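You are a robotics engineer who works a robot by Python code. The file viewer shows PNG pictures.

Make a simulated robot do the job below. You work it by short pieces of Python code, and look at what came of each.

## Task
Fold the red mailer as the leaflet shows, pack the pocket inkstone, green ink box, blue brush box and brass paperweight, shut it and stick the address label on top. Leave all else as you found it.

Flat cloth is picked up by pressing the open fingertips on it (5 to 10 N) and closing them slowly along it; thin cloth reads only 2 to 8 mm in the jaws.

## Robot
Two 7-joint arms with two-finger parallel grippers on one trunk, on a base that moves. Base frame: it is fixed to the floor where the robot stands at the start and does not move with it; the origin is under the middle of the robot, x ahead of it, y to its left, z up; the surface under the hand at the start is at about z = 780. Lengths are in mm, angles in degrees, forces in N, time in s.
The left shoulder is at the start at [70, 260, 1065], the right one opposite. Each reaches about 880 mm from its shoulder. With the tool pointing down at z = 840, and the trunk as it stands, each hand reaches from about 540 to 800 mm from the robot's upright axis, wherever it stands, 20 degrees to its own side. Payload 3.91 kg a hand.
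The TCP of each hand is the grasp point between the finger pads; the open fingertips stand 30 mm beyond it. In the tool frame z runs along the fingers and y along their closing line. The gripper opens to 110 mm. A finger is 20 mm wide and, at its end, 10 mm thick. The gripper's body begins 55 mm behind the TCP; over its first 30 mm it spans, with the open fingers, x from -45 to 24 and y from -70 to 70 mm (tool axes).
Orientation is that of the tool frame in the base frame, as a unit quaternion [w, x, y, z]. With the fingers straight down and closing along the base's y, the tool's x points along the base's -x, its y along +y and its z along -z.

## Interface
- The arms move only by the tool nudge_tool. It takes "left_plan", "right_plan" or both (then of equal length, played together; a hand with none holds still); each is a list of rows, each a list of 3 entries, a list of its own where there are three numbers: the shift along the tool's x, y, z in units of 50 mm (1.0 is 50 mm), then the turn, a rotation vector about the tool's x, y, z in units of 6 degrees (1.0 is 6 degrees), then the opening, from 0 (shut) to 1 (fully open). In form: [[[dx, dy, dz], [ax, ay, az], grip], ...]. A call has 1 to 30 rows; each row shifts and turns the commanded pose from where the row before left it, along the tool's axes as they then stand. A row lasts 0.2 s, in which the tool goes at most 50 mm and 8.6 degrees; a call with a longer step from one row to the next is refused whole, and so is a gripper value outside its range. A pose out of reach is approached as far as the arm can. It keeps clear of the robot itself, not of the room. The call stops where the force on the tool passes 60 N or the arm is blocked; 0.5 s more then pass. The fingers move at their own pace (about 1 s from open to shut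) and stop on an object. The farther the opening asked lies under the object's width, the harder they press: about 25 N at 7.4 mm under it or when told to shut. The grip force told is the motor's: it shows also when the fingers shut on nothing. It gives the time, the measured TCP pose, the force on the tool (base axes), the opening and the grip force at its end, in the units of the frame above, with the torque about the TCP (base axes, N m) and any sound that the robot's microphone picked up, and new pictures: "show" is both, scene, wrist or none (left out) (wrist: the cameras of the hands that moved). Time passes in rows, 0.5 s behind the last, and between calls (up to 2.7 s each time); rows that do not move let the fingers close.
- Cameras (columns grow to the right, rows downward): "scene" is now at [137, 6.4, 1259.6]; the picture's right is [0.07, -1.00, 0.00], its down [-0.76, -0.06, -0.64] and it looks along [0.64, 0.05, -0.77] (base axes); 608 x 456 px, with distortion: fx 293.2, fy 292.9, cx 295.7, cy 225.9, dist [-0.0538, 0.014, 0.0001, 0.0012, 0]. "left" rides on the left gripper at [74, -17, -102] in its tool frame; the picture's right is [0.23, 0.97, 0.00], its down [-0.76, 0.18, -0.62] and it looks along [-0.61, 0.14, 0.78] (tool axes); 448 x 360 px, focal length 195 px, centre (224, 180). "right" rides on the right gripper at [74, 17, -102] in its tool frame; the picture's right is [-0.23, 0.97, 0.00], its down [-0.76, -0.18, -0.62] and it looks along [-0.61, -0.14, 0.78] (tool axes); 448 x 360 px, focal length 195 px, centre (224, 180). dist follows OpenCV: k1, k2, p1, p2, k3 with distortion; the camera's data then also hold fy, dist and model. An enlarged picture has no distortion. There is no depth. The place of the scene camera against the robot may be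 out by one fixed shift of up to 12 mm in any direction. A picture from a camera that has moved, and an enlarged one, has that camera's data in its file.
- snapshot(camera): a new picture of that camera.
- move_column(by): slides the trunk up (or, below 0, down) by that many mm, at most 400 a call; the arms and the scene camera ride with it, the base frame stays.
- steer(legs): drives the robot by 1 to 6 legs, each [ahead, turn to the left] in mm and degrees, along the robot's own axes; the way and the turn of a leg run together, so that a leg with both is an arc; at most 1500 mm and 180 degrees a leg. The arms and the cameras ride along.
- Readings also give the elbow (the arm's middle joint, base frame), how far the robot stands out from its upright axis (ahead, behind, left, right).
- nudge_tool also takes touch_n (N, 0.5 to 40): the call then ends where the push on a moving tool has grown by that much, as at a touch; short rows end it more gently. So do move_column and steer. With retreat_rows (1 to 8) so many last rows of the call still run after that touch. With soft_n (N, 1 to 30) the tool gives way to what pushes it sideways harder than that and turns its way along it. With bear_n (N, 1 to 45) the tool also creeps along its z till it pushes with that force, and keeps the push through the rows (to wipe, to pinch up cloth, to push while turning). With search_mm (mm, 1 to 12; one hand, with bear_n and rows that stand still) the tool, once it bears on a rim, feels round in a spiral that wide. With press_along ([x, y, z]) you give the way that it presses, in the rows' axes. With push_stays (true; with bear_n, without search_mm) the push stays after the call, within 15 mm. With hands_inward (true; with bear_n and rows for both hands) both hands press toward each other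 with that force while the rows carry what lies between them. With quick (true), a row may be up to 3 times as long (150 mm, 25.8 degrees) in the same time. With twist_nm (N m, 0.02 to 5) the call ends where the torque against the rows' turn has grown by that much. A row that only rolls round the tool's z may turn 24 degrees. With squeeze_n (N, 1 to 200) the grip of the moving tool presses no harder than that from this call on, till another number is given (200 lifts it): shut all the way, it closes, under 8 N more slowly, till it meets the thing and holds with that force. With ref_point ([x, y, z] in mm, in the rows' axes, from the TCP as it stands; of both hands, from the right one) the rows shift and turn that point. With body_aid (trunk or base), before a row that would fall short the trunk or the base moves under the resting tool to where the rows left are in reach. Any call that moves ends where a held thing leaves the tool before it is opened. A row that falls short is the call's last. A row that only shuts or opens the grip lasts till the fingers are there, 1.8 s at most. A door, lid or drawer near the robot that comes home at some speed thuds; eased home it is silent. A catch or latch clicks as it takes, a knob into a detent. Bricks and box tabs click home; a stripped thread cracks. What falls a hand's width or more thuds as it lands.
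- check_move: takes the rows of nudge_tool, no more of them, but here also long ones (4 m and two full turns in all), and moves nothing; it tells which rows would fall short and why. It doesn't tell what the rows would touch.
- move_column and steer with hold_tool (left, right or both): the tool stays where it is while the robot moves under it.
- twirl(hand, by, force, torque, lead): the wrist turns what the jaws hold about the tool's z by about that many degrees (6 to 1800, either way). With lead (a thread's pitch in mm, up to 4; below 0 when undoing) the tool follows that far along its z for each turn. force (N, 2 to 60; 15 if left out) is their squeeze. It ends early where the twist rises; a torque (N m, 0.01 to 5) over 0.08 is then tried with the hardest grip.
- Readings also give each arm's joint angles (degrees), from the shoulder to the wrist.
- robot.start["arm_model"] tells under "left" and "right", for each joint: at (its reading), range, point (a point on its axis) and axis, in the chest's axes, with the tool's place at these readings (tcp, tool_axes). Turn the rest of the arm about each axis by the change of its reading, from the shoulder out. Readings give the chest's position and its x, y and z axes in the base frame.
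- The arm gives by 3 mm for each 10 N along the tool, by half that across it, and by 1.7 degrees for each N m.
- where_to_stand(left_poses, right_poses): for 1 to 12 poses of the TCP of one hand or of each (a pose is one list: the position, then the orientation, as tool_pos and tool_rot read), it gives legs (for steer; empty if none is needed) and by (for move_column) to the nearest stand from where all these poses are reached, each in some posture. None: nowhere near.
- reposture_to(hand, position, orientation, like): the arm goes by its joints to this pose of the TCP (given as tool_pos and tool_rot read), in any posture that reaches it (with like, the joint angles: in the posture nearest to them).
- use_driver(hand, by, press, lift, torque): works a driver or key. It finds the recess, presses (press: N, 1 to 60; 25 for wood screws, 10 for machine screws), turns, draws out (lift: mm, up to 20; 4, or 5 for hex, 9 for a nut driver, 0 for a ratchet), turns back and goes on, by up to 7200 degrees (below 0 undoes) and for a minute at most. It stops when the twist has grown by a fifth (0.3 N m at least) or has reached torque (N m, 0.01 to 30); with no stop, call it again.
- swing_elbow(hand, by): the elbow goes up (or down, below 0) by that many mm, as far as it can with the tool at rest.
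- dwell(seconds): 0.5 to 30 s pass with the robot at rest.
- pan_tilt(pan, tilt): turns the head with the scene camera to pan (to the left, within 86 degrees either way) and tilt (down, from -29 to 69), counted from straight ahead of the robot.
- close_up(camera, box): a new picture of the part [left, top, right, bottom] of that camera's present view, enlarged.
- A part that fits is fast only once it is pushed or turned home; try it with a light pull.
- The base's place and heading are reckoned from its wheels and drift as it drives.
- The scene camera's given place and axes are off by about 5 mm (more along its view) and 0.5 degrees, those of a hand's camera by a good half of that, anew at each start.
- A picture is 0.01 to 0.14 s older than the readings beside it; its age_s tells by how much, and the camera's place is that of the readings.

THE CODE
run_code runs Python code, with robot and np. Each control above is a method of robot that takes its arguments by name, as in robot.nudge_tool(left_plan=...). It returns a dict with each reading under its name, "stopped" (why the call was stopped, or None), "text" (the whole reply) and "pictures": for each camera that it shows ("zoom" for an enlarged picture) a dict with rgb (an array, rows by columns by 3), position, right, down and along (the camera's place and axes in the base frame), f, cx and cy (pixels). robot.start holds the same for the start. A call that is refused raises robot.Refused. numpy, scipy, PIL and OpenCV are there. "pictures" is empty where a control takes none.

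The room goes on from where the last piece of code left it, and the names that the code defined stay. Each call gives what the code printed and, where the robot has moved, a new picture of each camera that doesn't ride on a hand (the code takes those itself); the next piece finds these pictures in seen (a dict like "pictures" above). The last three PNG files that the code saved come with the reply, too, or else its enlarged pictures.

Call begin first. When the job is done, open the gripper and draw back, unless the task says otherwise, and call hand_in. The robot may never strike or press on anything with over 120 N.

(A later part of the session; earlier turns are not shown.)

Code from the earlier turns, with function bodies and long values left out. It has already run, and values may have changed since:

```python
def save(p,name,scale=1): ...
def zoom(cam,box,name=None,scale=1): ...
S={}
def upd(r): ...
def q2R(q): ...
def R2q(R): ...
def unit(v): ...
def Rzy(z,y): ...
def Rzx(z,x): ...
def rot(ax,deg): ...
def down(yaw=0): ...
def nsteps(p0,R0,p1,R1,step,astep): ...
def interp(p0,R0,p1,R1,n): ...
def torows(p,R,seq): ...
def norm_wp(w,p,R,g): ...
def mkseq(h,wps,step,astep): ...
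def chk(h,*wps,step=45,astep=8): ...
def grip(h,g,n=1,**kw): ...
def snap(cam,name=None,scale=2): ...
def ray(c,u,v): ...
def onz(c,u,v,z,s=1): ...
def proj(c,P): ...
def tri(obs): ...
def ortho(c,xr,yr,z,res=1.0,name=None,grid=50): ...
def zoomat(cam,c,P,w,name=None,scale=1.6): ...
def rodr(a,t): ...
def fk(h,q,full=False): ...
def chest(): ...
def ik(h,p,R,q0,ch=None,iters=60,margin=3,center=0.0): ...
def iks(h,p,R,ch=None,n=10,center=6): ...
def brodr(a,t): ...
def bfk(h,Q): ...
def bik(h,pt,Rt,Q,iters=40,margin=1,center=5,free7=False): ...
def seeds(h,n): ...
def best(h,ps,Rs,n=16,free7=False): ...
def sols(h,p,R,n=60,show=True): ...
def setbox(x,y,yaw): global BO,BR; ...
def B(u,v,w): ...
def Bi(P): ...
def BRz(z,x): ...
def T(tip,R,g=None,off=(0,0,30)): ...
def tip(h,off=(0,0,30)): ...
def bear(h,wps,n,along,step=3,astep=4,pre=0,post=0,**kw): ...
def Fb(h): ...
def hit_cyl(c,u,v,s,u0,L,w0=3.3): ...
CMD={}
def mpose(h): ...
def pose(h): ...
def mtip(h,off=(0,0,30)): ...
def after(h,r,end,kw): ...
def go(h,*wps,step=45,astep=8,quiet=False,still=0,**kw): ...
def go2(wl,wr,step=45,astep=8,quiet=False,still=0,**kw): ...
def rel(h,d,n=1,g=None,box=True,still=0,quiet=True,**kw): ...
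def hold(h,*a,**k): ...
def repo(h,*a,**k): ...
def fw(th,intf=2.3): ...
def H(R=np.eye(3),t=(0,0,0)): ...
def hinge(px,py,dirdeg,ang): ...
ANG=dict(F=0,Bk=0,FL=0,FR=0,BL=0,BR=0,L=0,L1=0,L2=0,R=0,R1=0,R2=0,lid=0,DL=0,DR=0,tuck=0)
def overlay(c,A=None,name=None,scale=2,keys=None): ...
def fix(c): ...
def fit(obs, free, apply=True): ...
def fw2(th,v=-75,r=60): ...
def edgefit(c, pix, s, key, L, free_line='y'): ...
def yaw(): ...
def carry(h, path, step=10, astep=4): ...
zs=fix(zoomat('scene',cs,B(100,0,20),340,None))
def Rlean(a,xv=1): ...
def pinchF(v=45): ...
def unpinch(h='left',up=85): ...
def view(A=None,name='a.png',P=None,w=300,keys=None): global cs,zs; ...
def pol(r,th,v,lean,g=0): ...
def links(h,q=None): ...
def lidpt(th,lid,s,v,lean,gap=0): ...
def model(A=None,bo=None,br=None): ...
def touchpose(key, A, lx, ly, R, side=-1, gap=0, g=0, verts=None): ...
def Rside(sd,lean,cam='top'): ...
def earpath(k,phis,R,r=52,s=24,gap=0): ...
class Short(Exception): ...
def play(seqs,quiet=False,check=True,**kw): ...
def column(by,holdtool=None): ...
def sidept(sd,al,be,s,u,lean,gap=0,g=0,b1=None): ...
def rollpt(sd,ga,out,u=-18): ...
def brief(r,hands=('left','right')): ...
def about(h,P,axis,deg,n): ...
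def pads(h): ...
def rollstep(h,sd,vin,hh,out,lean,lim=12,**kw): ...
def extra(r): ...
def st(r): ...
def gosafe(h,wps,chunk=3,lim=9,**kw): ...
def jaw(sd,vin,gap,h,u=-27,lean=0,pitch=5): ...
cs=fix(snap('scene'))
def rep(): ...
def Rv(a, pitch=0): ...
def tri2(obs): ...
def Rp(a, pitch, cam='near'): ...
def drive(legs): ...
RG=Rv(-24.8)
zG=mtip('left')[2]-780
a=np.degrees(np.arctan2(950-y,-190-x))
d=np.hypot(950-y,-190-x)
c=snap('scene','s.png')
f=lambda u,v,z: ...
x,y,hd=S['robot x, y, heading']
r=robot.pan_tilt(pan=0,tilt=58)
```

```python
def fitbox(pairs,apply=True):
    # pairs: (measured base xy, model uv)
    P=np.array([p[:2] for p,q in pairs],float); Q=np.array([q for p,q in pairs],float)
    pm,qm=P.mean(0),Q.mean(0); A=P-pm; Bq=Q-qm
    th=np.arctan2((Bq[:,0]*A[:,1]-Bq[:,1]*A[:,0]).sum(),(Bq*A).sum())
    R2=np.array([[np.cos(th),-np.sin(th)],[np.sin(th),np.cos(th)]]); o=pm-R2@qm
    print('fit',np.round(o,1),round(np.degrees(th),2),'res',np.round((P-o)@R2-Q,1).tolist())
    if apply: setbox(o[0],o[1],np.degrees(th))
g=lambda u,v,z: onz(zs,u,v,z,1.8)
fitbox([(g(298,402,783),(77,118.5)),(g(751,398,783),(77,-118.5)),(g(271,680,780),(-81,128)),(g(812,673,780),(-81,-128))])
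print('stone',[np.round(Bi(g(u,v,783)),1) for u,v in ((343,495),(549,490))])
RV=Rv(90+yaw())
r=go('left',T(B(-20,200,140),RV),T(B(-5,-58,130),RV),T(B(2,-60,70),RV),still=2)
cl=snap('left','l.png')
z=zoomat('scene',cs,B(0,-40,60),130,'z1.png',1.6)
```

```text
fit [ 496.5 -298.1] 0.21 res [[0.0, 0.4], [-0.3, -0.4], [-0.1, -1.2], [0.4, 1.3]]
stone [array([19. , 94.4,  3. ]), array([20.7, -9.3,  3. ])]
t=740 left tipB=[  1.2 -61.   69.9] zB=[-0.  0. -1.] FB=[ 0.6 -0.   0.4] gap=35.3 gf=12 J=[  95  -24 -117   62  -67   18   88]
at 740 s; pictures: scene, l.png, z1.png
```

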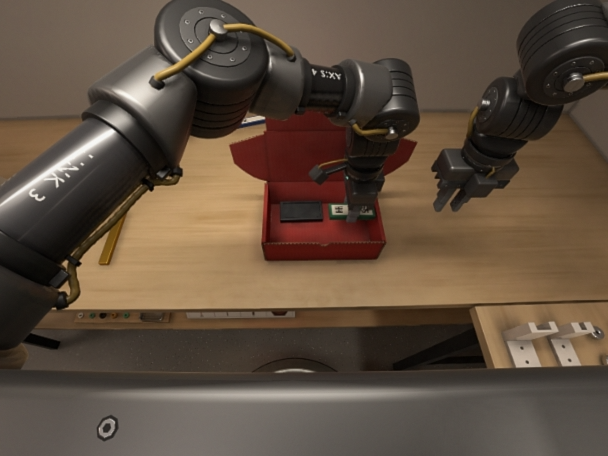

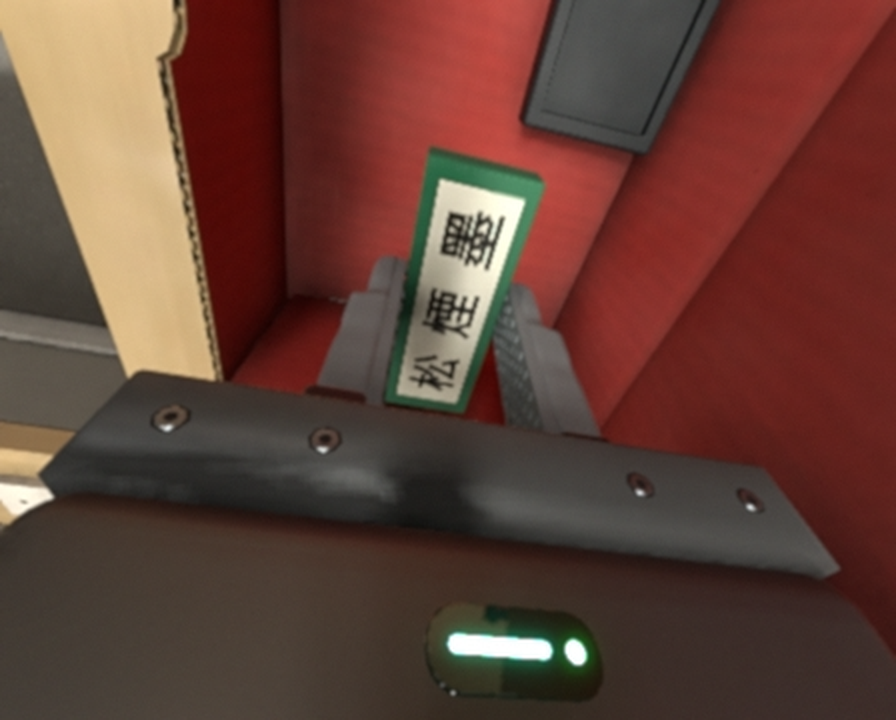

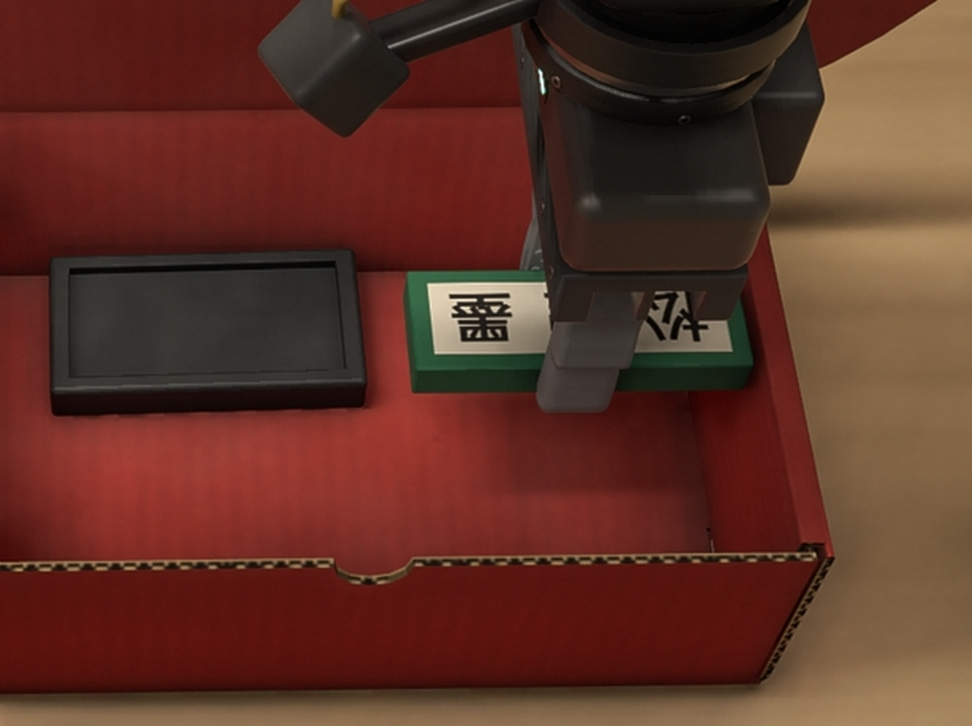

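```python
print([np.round(Bi(onz(cl,u,v,783,2)),1) for u,v in ((287,296),(282,5),(635,155),(555,325))],[np.round(Bi(onz(cl,u,v,798,2)),1) for u,v in ((524,121),(645,152))])
r=go('left',T(B(9,-60.5,30),RV),T(B(10,-60.5,5.5),RV),step=10,still=1,touch_n=3); print(r['stopped'],zG)
```

```text
[array([ -82.8, -115.3,    3. ]), array([-81.2,  12. ,   3. ]), array([74.5, -4.6,  3. ]), array([ 74.6, -99.3,   3. ])] [array([17.8, -2.1, 18. ]), array([71.2, -1.4, 18. ])]
t=743 left tipB=[  9.2 -59.3  14.1] zB=[-0.  0. -1.] FB=[0.3 1.1 0. ] gap=35.3 gf=12 J=[ 78 -24 -96  43 -81  -7  68]
   left hand out of reach, approached as far as the arm can: row 8 (row 8: joint 2, 5 at its end (1 is at the shoulder); short by 9.0 mm and 0.0 degrees)
Traceback (most recent call last):
  File "code138", line 2, in <module>
    r=go('left',T(B(9,-60.5,30),RV),T(B(10,-60.5,5.5),RV),step=10,still=1,touch_n=3); print(r['stopped'],zG)
  File "code24", line 26, in go
    return play({h:seq},quiet,**kw)
  File "code54", line 10, in play
    if 'out of reach' in r['text']: raise Short('out of reach')
                                    ^^^^^^^^^^^^^^^^^^^^^^^^^^^
Short: out of reach
at 743 s; pictures: scene
```

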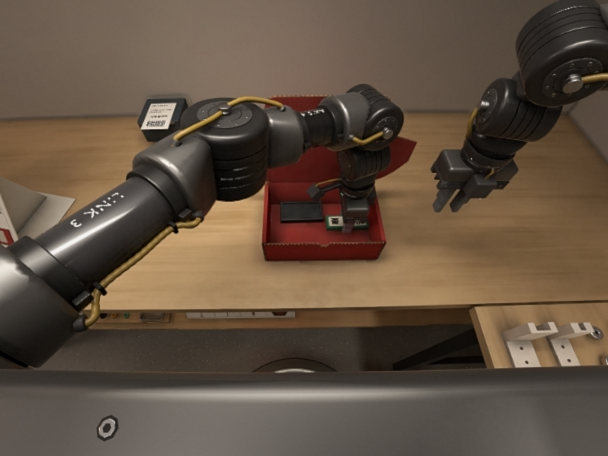

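```python
CMD.clear()
r=rel('left',(0,1.5,0),1,still=1); print(Bi(mtip('left')))
r=robot.move_column(by=-8,touch_n=3); upd(r); CMD.clear(); print(r['stopped'],Bi(mtip('left')),Fb('left'))
cl=snap('left','l.png')
c=snap('scene','s.png')
z=zoomat('scene',c,B(0,-40,40),130,'z1.png',1.6)
```

```text
[  7.52 -58.41  13.2 ]
the force on the tool changed by as much as was asked; the commanded pose is now the measured one [  8.02 -58.71   6.8 ] [0.7 0.1 0.3]
at 746 s; pictures: scene, l.png, s.png, z1.png
```

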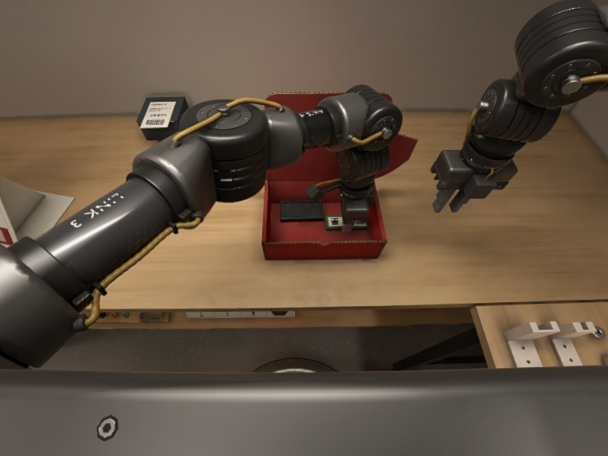

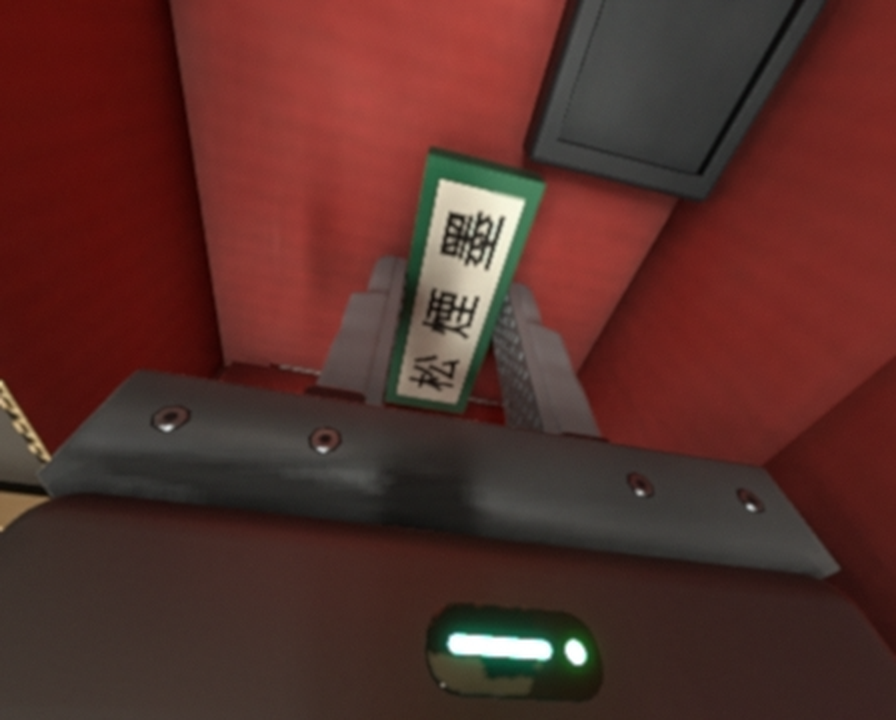

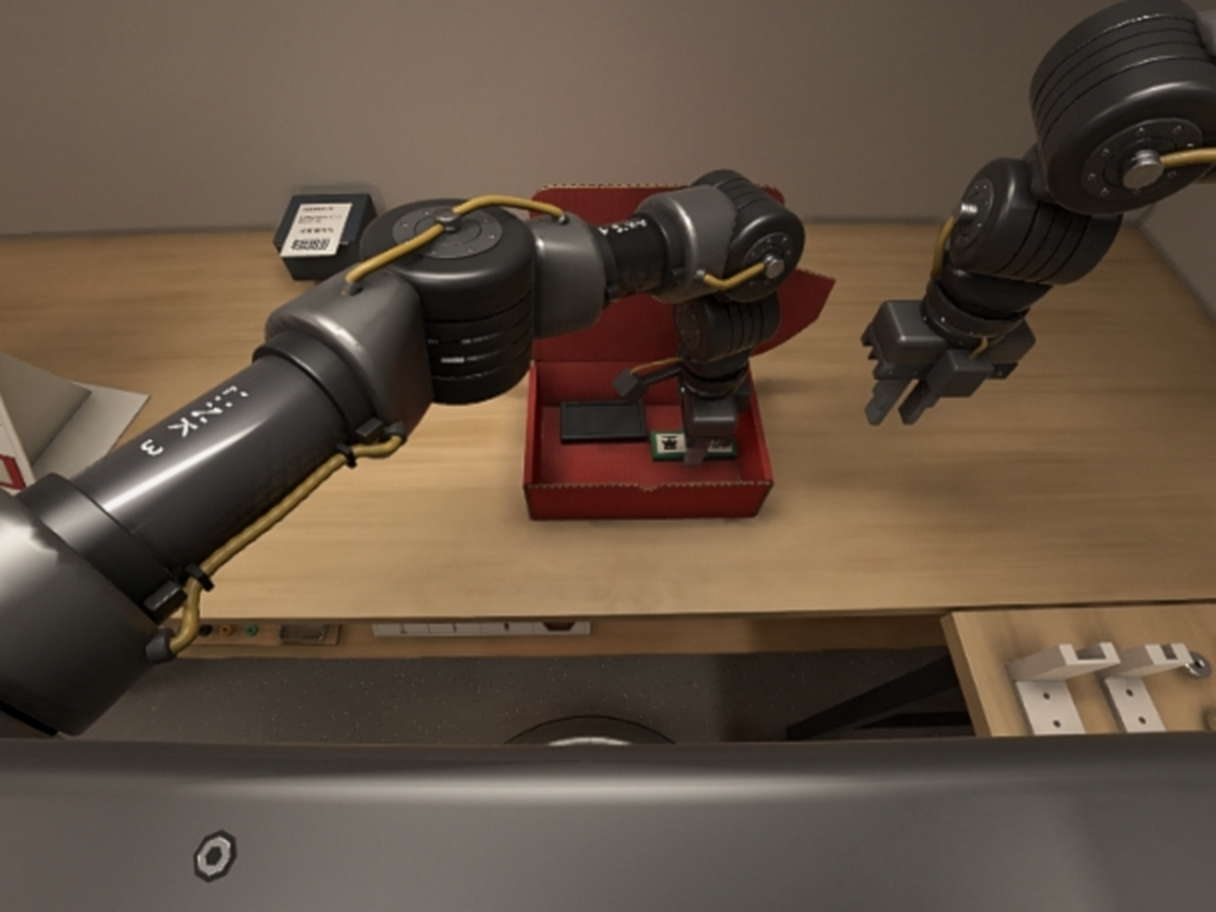

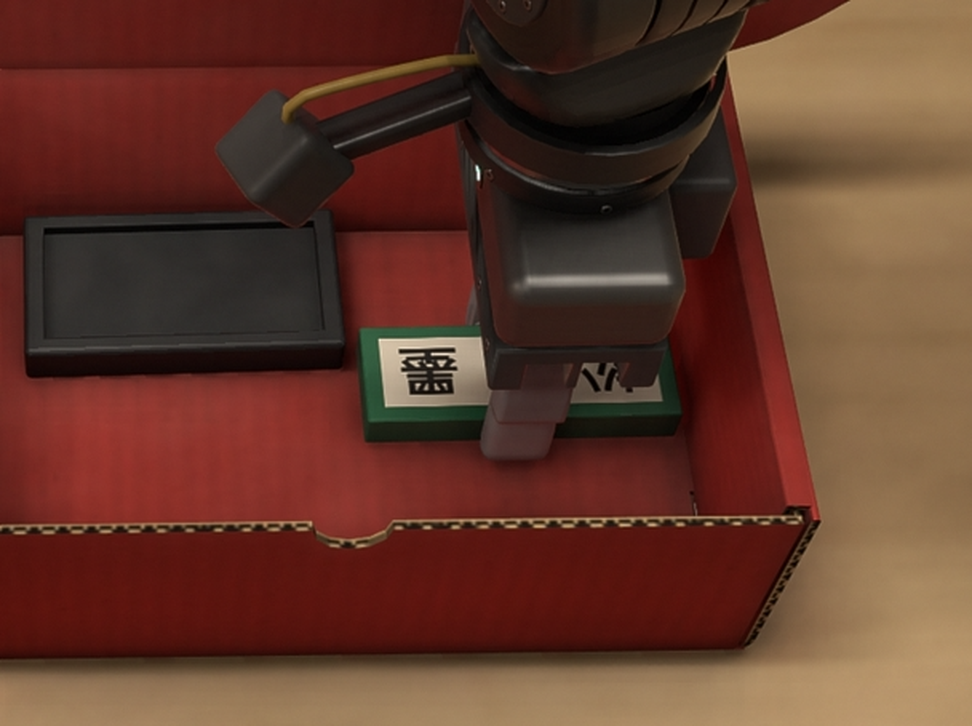

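```python
p=B(-3,4.5,0); setbox(p[0],p[1],yaw())
print(Bi(mtip('left')))
r=robot.move_column(by=4); upd(r); CMD.clear()
r=rel('left',(-13,0,0),2); r=rel('left',(0,8,0),2,still=1); print(Bi(mtip('left')),Fb('left'))
r=robot.move_column(by=-7,touch_n=2.5); upd(r); CMD.clear(); print(r['stopped'],Bi(mtip('left')),Fb('left'))
r=grip('left',42/110,1,squeeze_n=200); st(r)
r=robot.move_column(by=45); upd(r); CMD.clear()
r=go('left',T(B(-10,-30,125),RV,0.0),still=1)
c=snap('scene','s.png')
cl=snap('left','l.png')
```

```text
[ 11.02 -63.21   6.8 ]
[ -1.96 -54.86  11.8 ] [-0.9 -0.8 -0.5]
the force on the tool changed by as much as was asked; the commanded pose is now the measured one [ -0.56 -55.47   6.1 ] [-0.1  0.   0.4]
t=750 left tipB=[ -0.4 -55.7   6. ] zB=[-0. -0. -1.] FB=[ 0.4 -0.1  0.3] gap=42.3 gf=0 J=[  79  -21 -101   53  -78   -4   76]
R [ -44.93 -228.72  145.4 ] [-0.9 -0.9 -0.1]  L [ -0.37 -55.67   6.  ] [ 0.4 -0.1  0.3] 
t=752 left tipB=[-10.3 -30.3 125.3] zB=[-0.  0. -1.] FB=[-0.8 -0.7  0.3] gap=0.2 gf=19 J=[  91  -15 -105   73  -76    6   89]
at 752 s; pictures: scene, s.png, l.png
```

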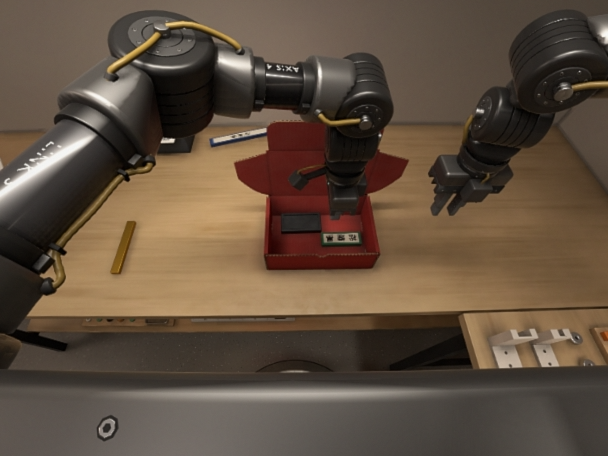

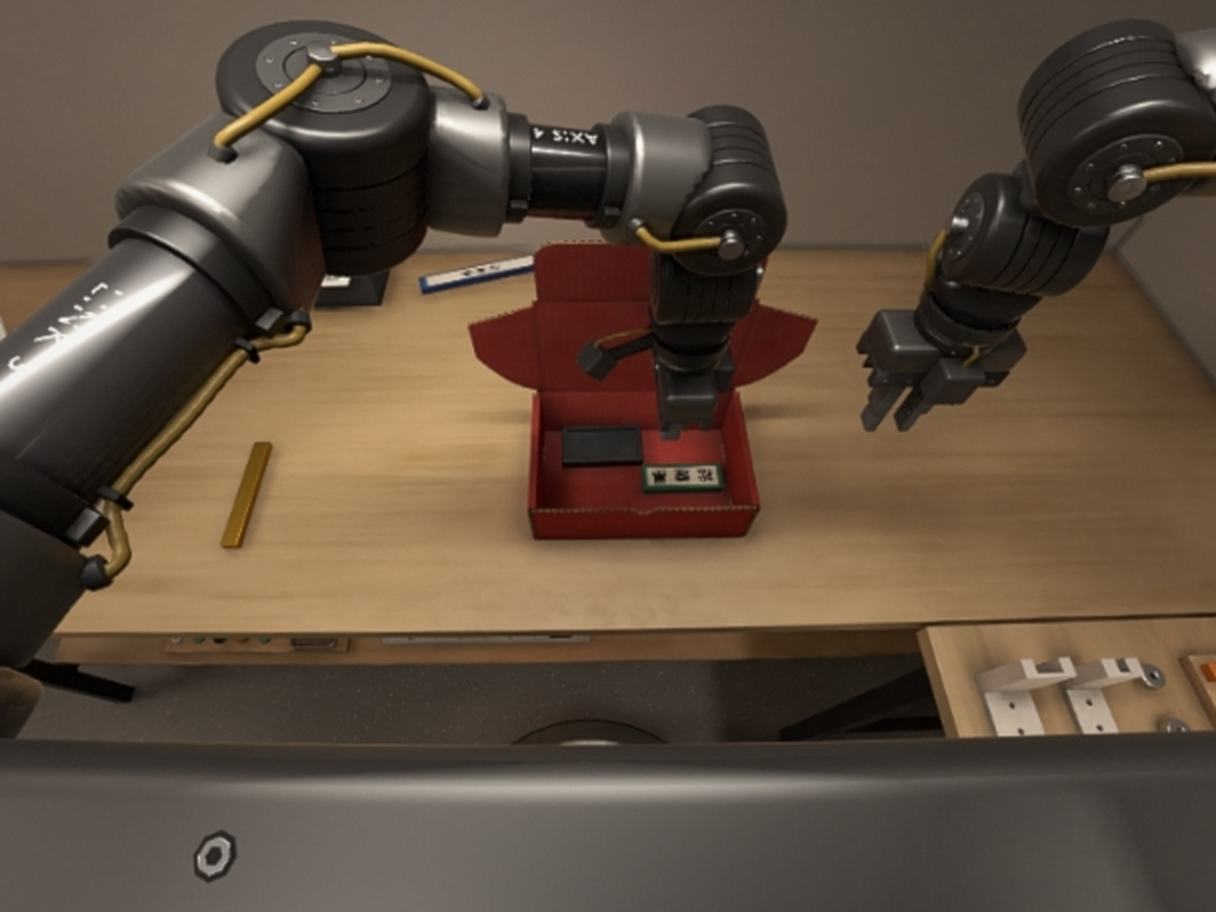

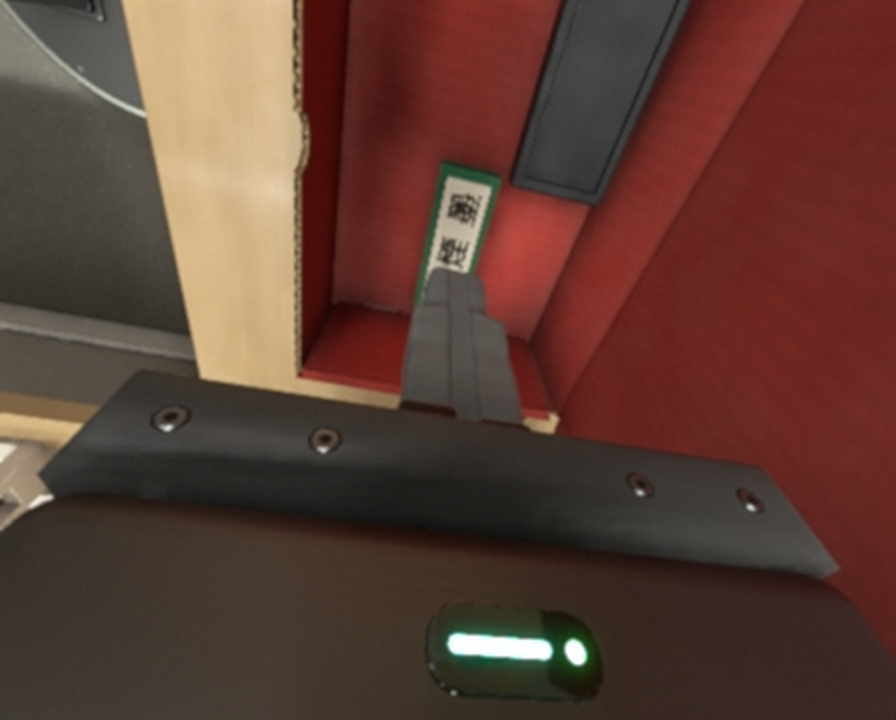

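```python
print([np.round(Bi(onz(cl,u,v,798,2)),1) for u,v in ((512,183),(600,205),(442,160),(500,176))],[np.round(Bi(onz(cl,u,v,783,2)),1) for u,v in ((333,302),(529,341))])
RF=Rp(yaw(),30,'far')
r=go('left',T(B(-25,-25,125),Rp(45,15,'far'),0),T(B(-5,-25,110),RF,0),T(B(35,-25,50),RF,0),still=1)
r=go('left',T(B(49,-24,10.5),RF,0),step=12,still=1,touch_n=3); print(r['stopped'])
r=go('left',T(B(49,-8,10.5),RF,0),step=3,still=1); print(Bi(mtip('left')))
cl=snap('left','l.png')
r=go('left',T(B(49,-14,10.5),RF,0),T(B(35,-25,50),RF,0),T(B(-15,-55,45),Rp(yaw(),22,'far'),0),step=20,still=1)
c=snap('scene','s.png')
cl=snap('left','l2.png')
```

```text
[array([21.8, -6.1, 18. ]), array([77.2, -5.6, 18. ]), array([-20.5,  -3.7,  18. ]), array([13.8, -4.1, 18. ])] [array([ -78.5, -120.2,    3. ]), array([  77.6, -119.9,    3. ])]
t=756 left tipB=[ 34.4 -26.5  51. ] zB=[ 0.5   0.   -0.86] FB=[-0.1  0.1  0.4] gap=0.2 gf=19 J=[  84  -19 -119   79  -68  -30   12]
t=758 left tipB=[ 51.  -23.1  10.8] zB=[ 0.5  -0.   -0.86] FB=[-0.2  0.5 -0.2] gap=0.2 gf=18 J=[  76  -17 -116   71  -65  -36    0]
None
t=760 left tipB=[48.5 -6.2  9.1] zB=[ 0.5  -0.   -0.86] FB=[ 0.6 -1.4  1.8] gap=0.2 gf=19 J=[  77  -14 -116   75  -65  -37    1]
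[48.53 -6.23  9.09]
t=762 left tipB=[-15.3 -52.7  45.6] zB=[ 0.37  0.   -0.93] FB=[-0.6  0.4 -0.5] gap=0.2 gf=19 J=[  80  -21 -109   77  -76  -27   10]
at 762 s; pictures: scene, l.png, s.png, l2.png
```

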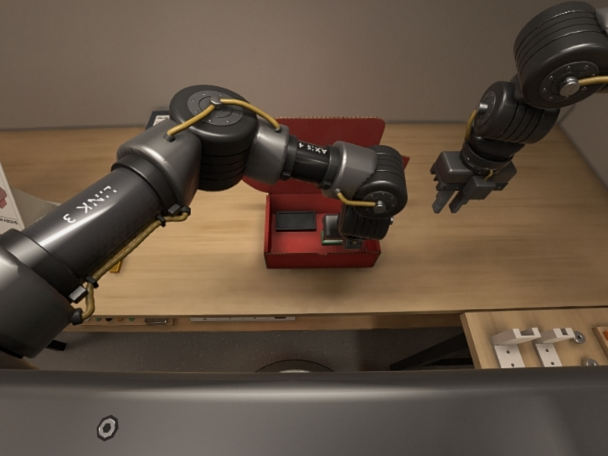

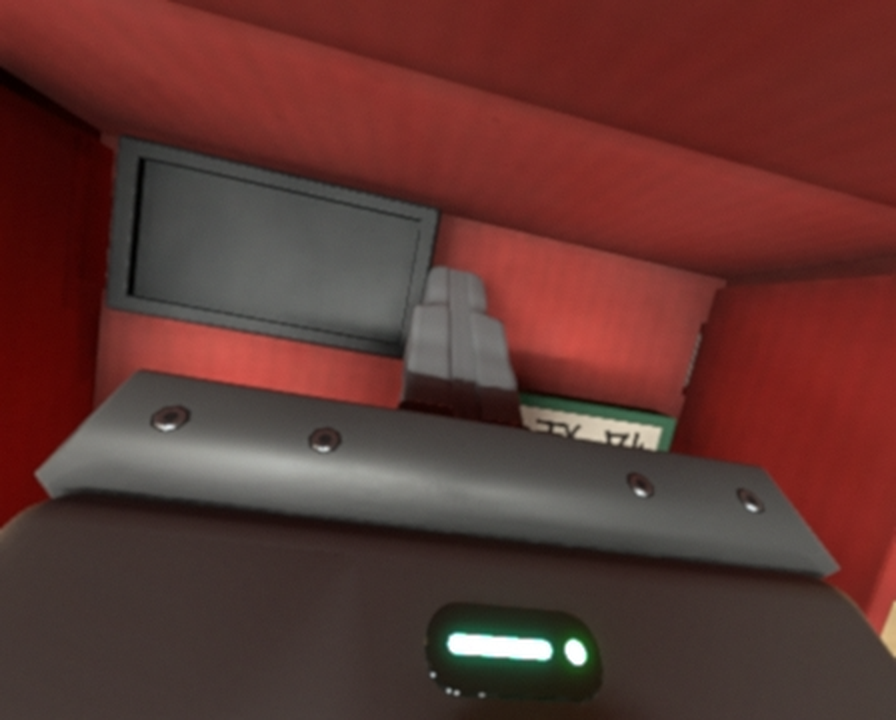

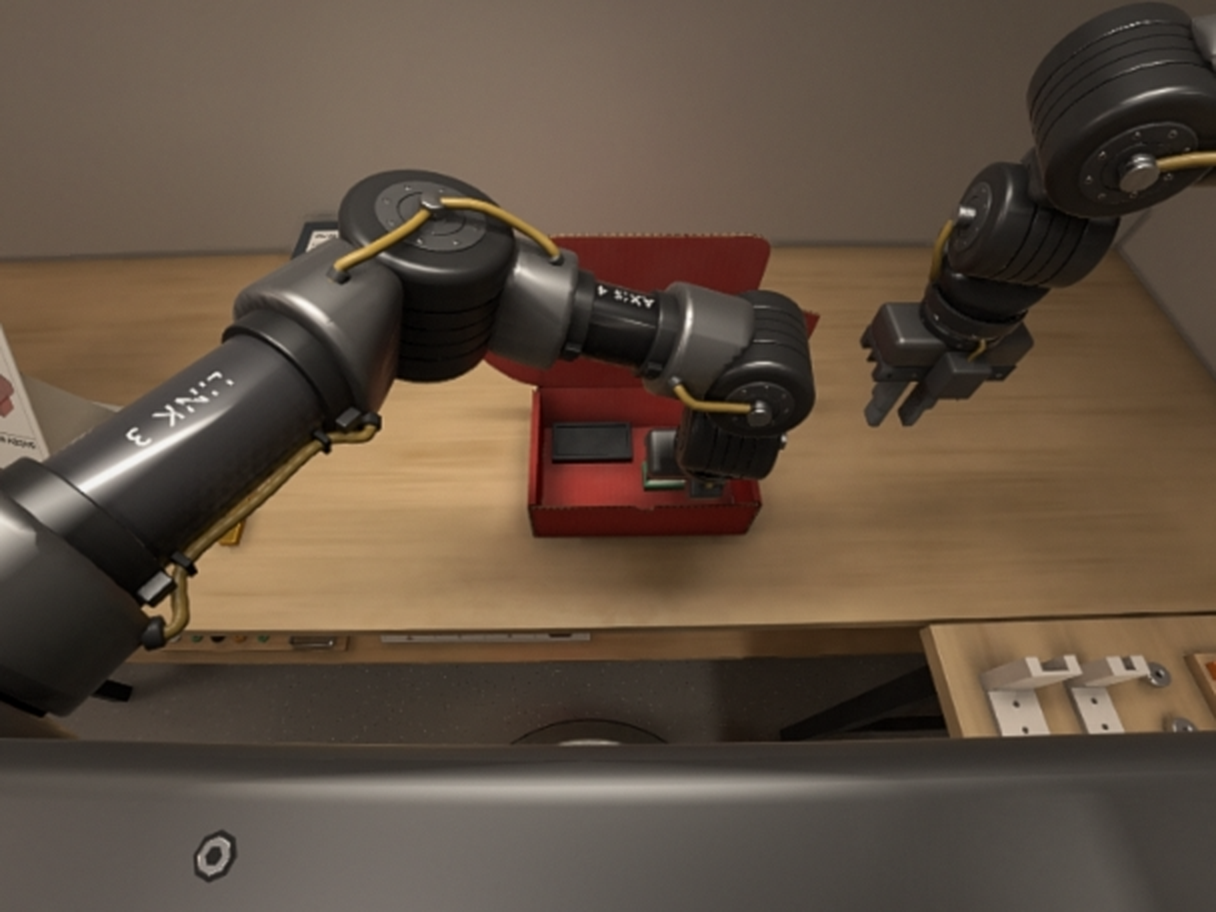

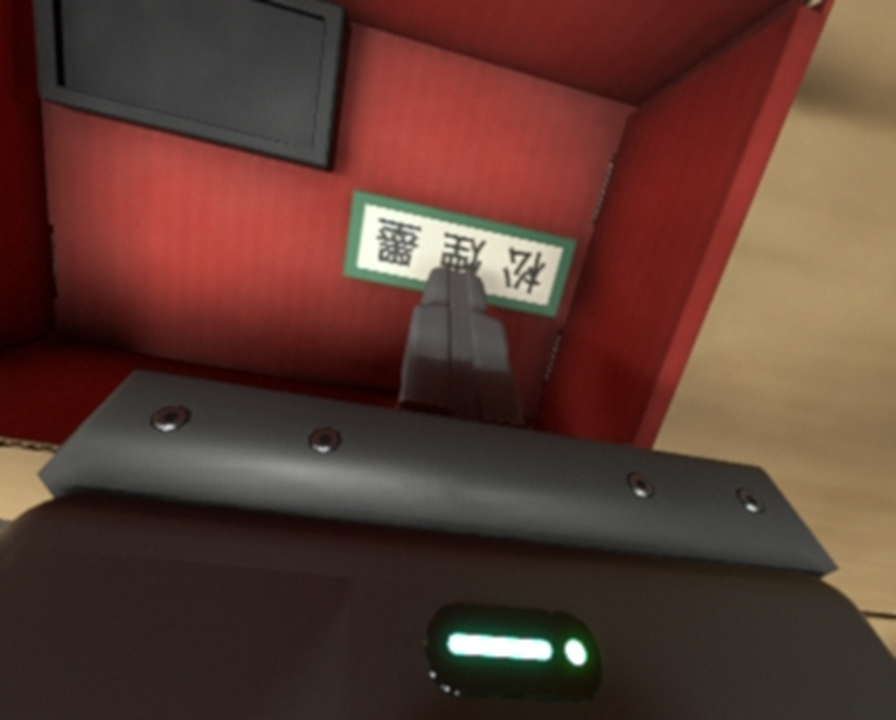

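```python
print([np.round(Bi(onz(cl,u,v,799,2)),1) for u,v in ((343,274),(557,318),(577,241),(355,190),(328,168))],[np.round(Bi(onz(cl,u,v,783,2)),1) for u,v in ((635,106),(48,150))])
W=[T(B(-35,-53,35),Rp(yaw(),12,'far'),0),T(B(-35,-53,10),Rp(yaw(),11,'far'),0),T(B(-5,-53,10),Rp(yaw(),16,'far'),0),T(B(26,-53,10),Rp(yaw(),23,'far'),0)]
print(chk('left',*W)['text'])
r=go('left',*W[:2],step=12,still=1); print(Bi(mtip('left')))
r=go('left',*W[2:],step=7,still=1); print(Bi(mtip('left')))
cl=snap('left','l.png')
r=go('left',T(B(18,-53,14),Rp(yaw(),23,'far'),0),T(B(-5,-30,120),Rp(yaw(),20,'far'),0),T(B(-20,230,140),Rp(yaw(),20,'far'),0),step=40,still=1)
view(ANG,'a.png',B(0,0,40),160)
```

```text
[array([-15.4,  -9.4,  19. ]), array([ -15.3, -109.5,   19. ]), array([  20.1, -108.3,   19. ]), array([19.4, -9.6, 19. ]), array([25.1,  2.1, 19. ])] [array([  82.7, -123.1,    3. ]), array([  8.1, 117.3,   3. ])]
every row is in reach
every row is in reach
t=763 left tipB=[-34.3 -53.9   9.4] zB=[ 0.19  0.   -0.98] FB=[-0.  -0.2  0.4] gap=0.2 gf=19 J=[  76  -20 -108   70  -73  -19    2]
[-34.28 -53.9    9.44]
t=765 left tipB=[ 25.1 -52.7  10.3] zB=[ 0.39  0.   -0.92] FB=[-0.1 -0.5 -0.7] gap=0.2 gf=19 J=[  77  -21 -113   66  -68  -27   -1]
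[ 25.15 -52.69  10.28]
t=768 left tipB=[-20.3 233.2 139.8] zB=[ 0.35 -0.   -0.94] FB=[0.4 0.1 0.3] gap=0.2 gf=19 J=[ 103   20 -120  129  -68  -26   17]
at 768 s; pictures: scene, l.png, a.png
```

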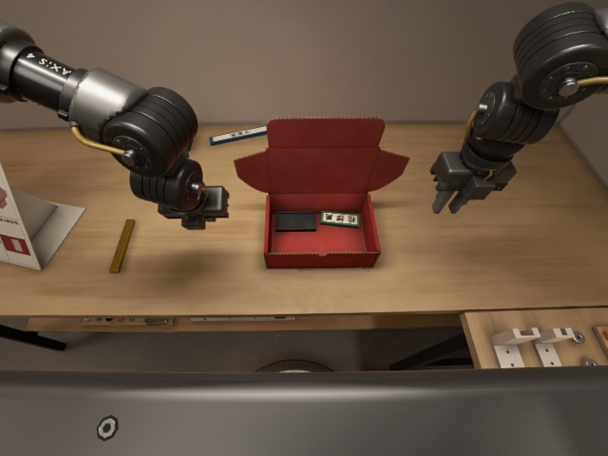

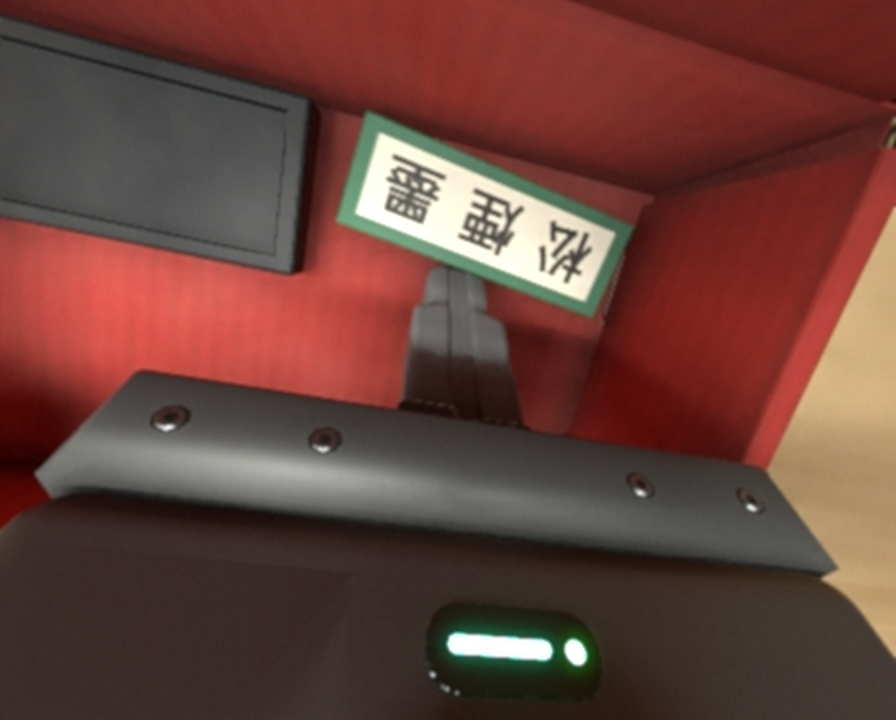

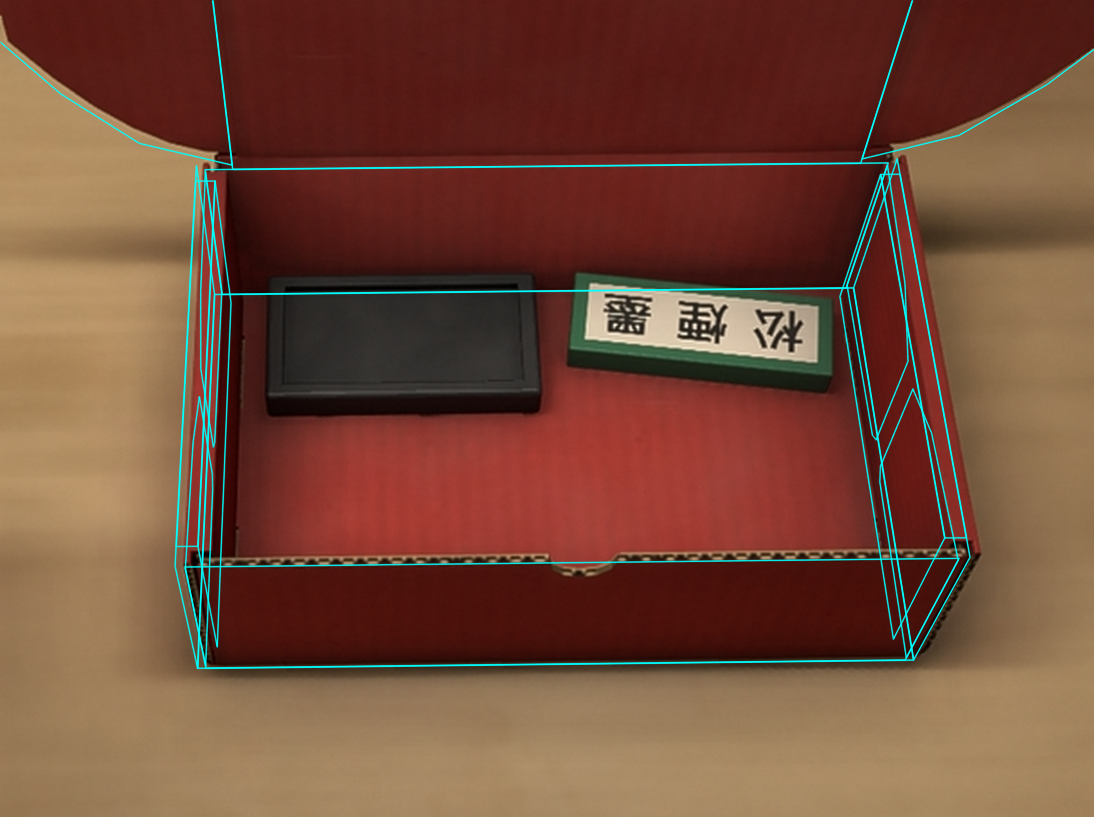

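```python
p=B(2,-2.5,0); setbox(p[0],p[1],yaw())
r=go2 if False else None
r=go('left',T(np.array([560,20,960.]),Rp(0,30,'far'),0),quiet=True)
r=column(-130,'both'); CMD.clear(); print(S['chest position'])
r=go('left',T(np.array([800,0,860.]),Rp(0,42,'far'),0),step=35,still=2); print(S['left_elbow'])
cl=snap('left','l.png')
ortho(cl,(760,1000),(-200,120),796,0.33,'o.png',grid=20)
c=snap('scene','s.png')
```

```text
t=772 left tipB=[ 68.  314.6 180.1] zB=[ 0.5  -0.   -0.87] FB=[1.4 0.4 0.4] gap=0.2 gf=18 J=[ 123   37 -115  125  -70  -11   -4]
 right tipB=[ -46.3 -227.4  193.2] zB=[ 0. -0. -1.] FB=[ 0.2 -0.4  0.2] gap=22.3 gf=0 J=[ 126   43 -111  122  -80   25  -14]
[5.8, -227.8, 1118.8]
t=774 left tipB=[304.8 295.9  78.1] zB=[ 0.67 -0.   -0.75] FB=[ 0.   0.7 -0.2] gap=0.2 gf=18 J=[ 100   22 -119   72  -42  -17  -39]
[437.9, 147.5, 1162.9]
at 774 s; pictures: scene, l.png, o.png, s.png
```

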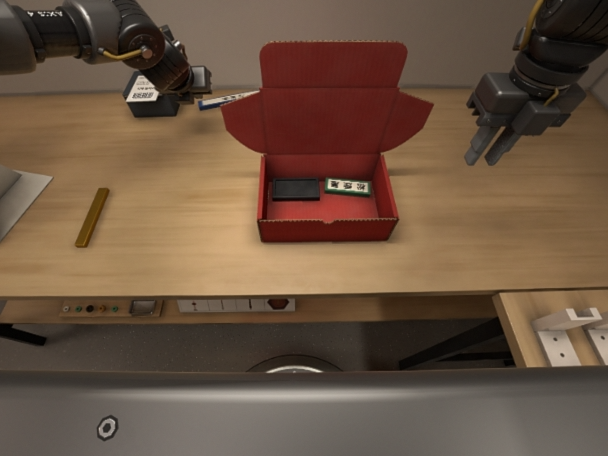

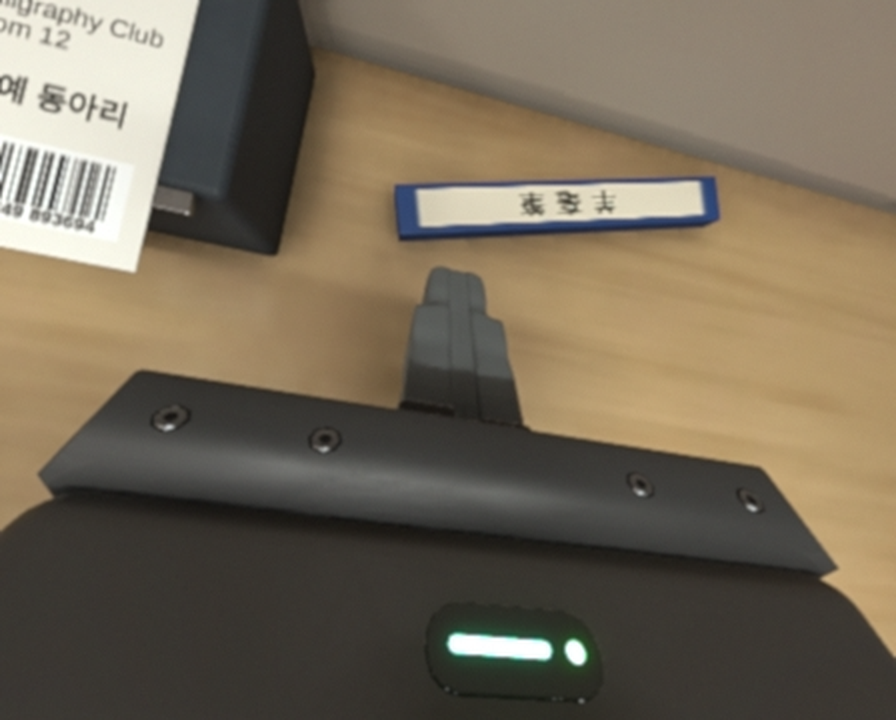

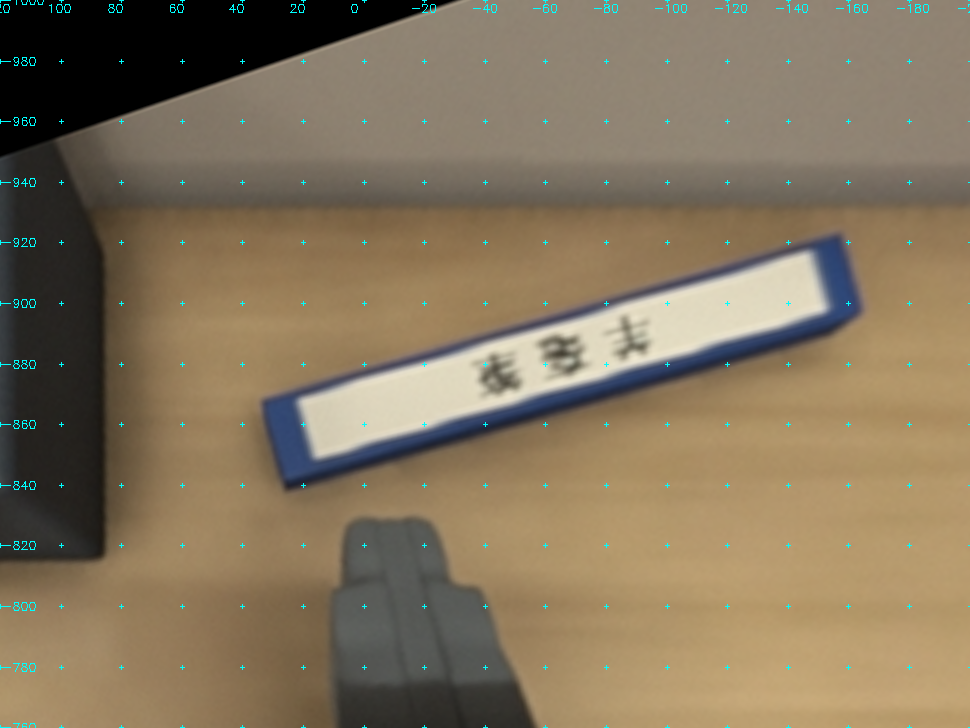

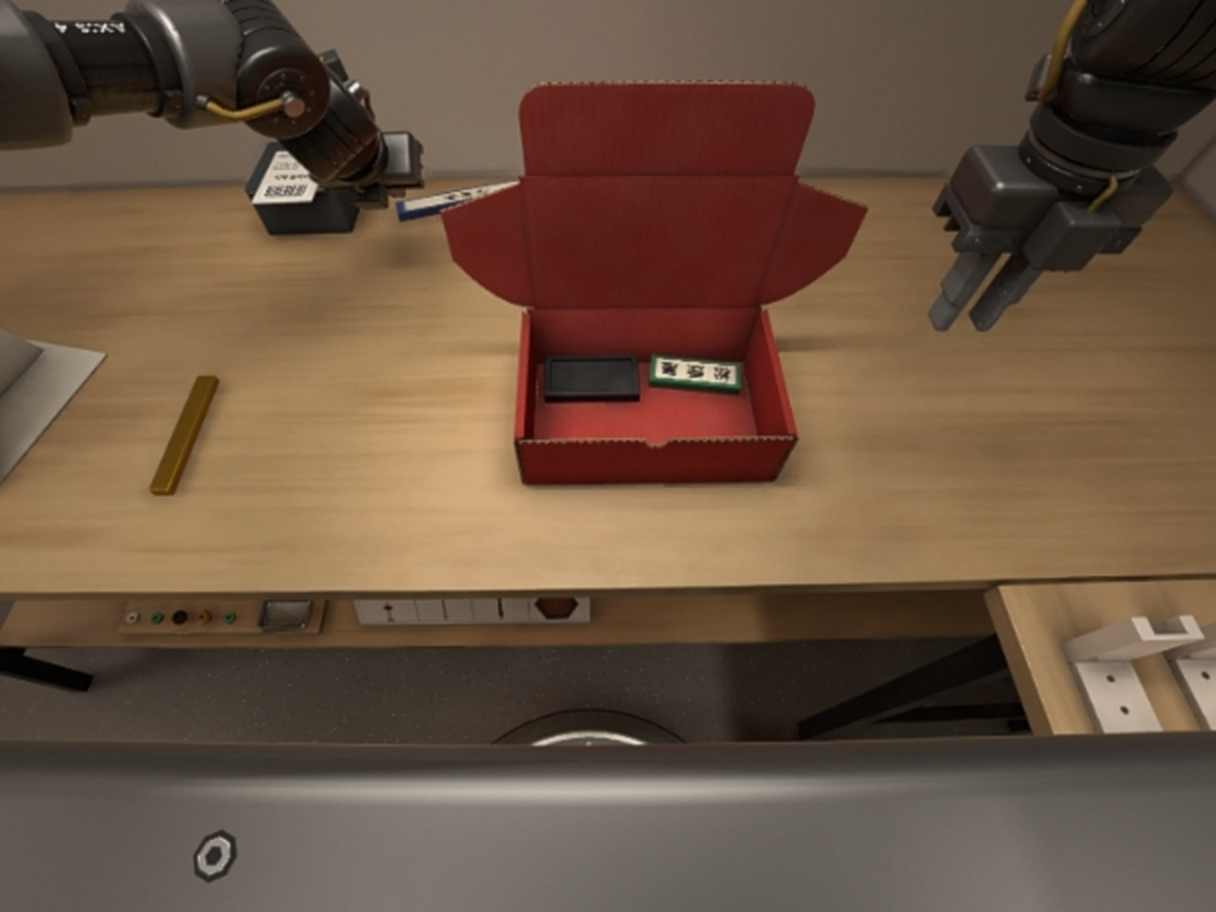

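```python
RD=Rp(0,46,'far')
r=go('left',T(np.array([880,-42,830.]),RD,0),step=25,still=1)
r=go('left',T(np.array([882,-42,798.]),RD,0),step=6,still=1,touch_n=2.5); print(r['stopped'],mtip('left'))
cl=snap('left','l.png')
```

```text
t=775 left tipB=[383.8 254.5  48.6] zB=[ 0.72  0.   -0.7 ] FB=[ 0.5 -0.1  0.3] gap=0.2 gf=18 J=[  90    7 -121   39  -34   -7  -48]
t=777 left tipB=[387.1 251.1  21.8] zB=[ 0.72 -0.   -0.7 ] FB=[0.5 0.2 0.9] gap=0.2 gf=19 J=[  86    4 -121   32  -32   -5  -50]
   stopped in row 7 (left hand): the force on the tool changed by as much as was asked; the commanded pose now lies on the row's line, as far along as the tool got
stopped in row 7 (left hand): the force on the tool changed by as much as was asked; the commanded pose now lies on the row's line, as far along as the tool got [881.64 -43.58 801.82]
at 777 s; pictures: scene, l.png
```

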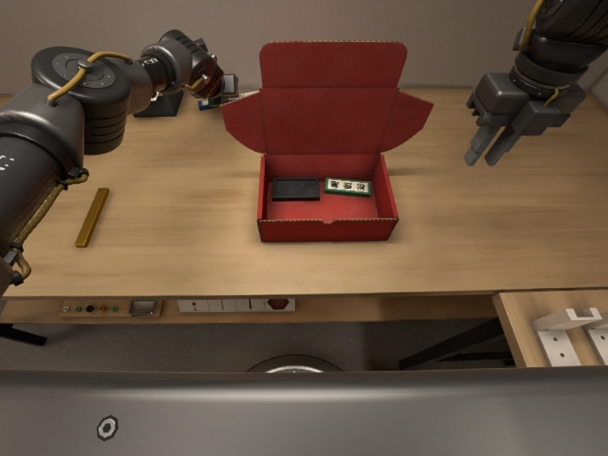

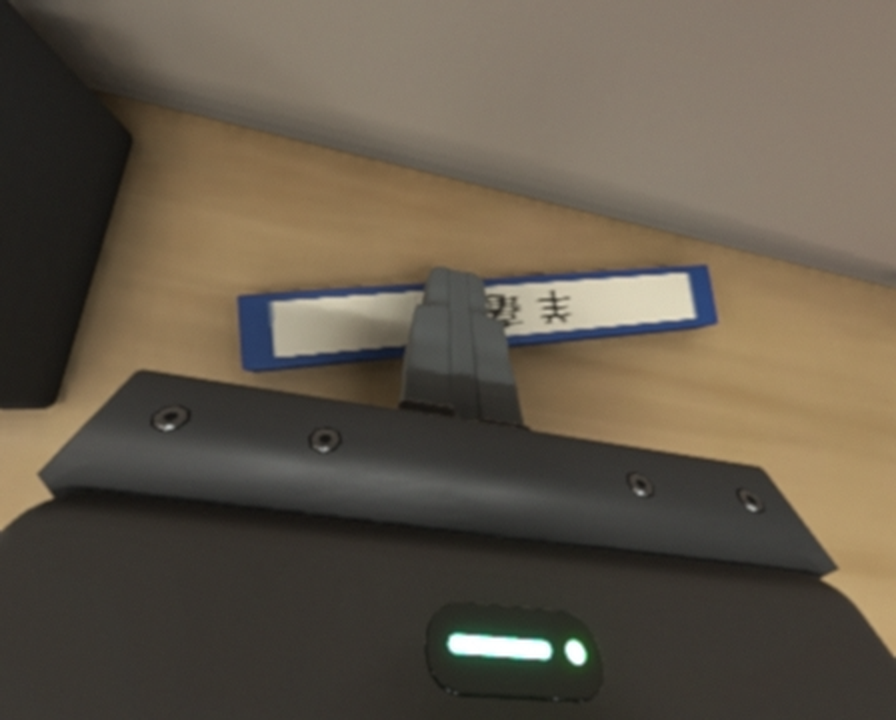

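```python
r=rel('left',(0,0,-1.5),1,still=2); print(Fb('left'),mtip('left'))
for i in range(2):
    r=rel('left',(-25,5,0),4,still=1); print(Fb('left'),mtip('left'))
cl=snap('left','l.png')
```

```text
[-0.7  0.   3.4] [881.54 -43.66 801.72]
[0.8 0.3 0.9] [856.54 -37.21 800.62]
[-0.3 -1.   0.2] [831.8  -33.21 799.18]
at 781 s; pictures: scene, l.png
```

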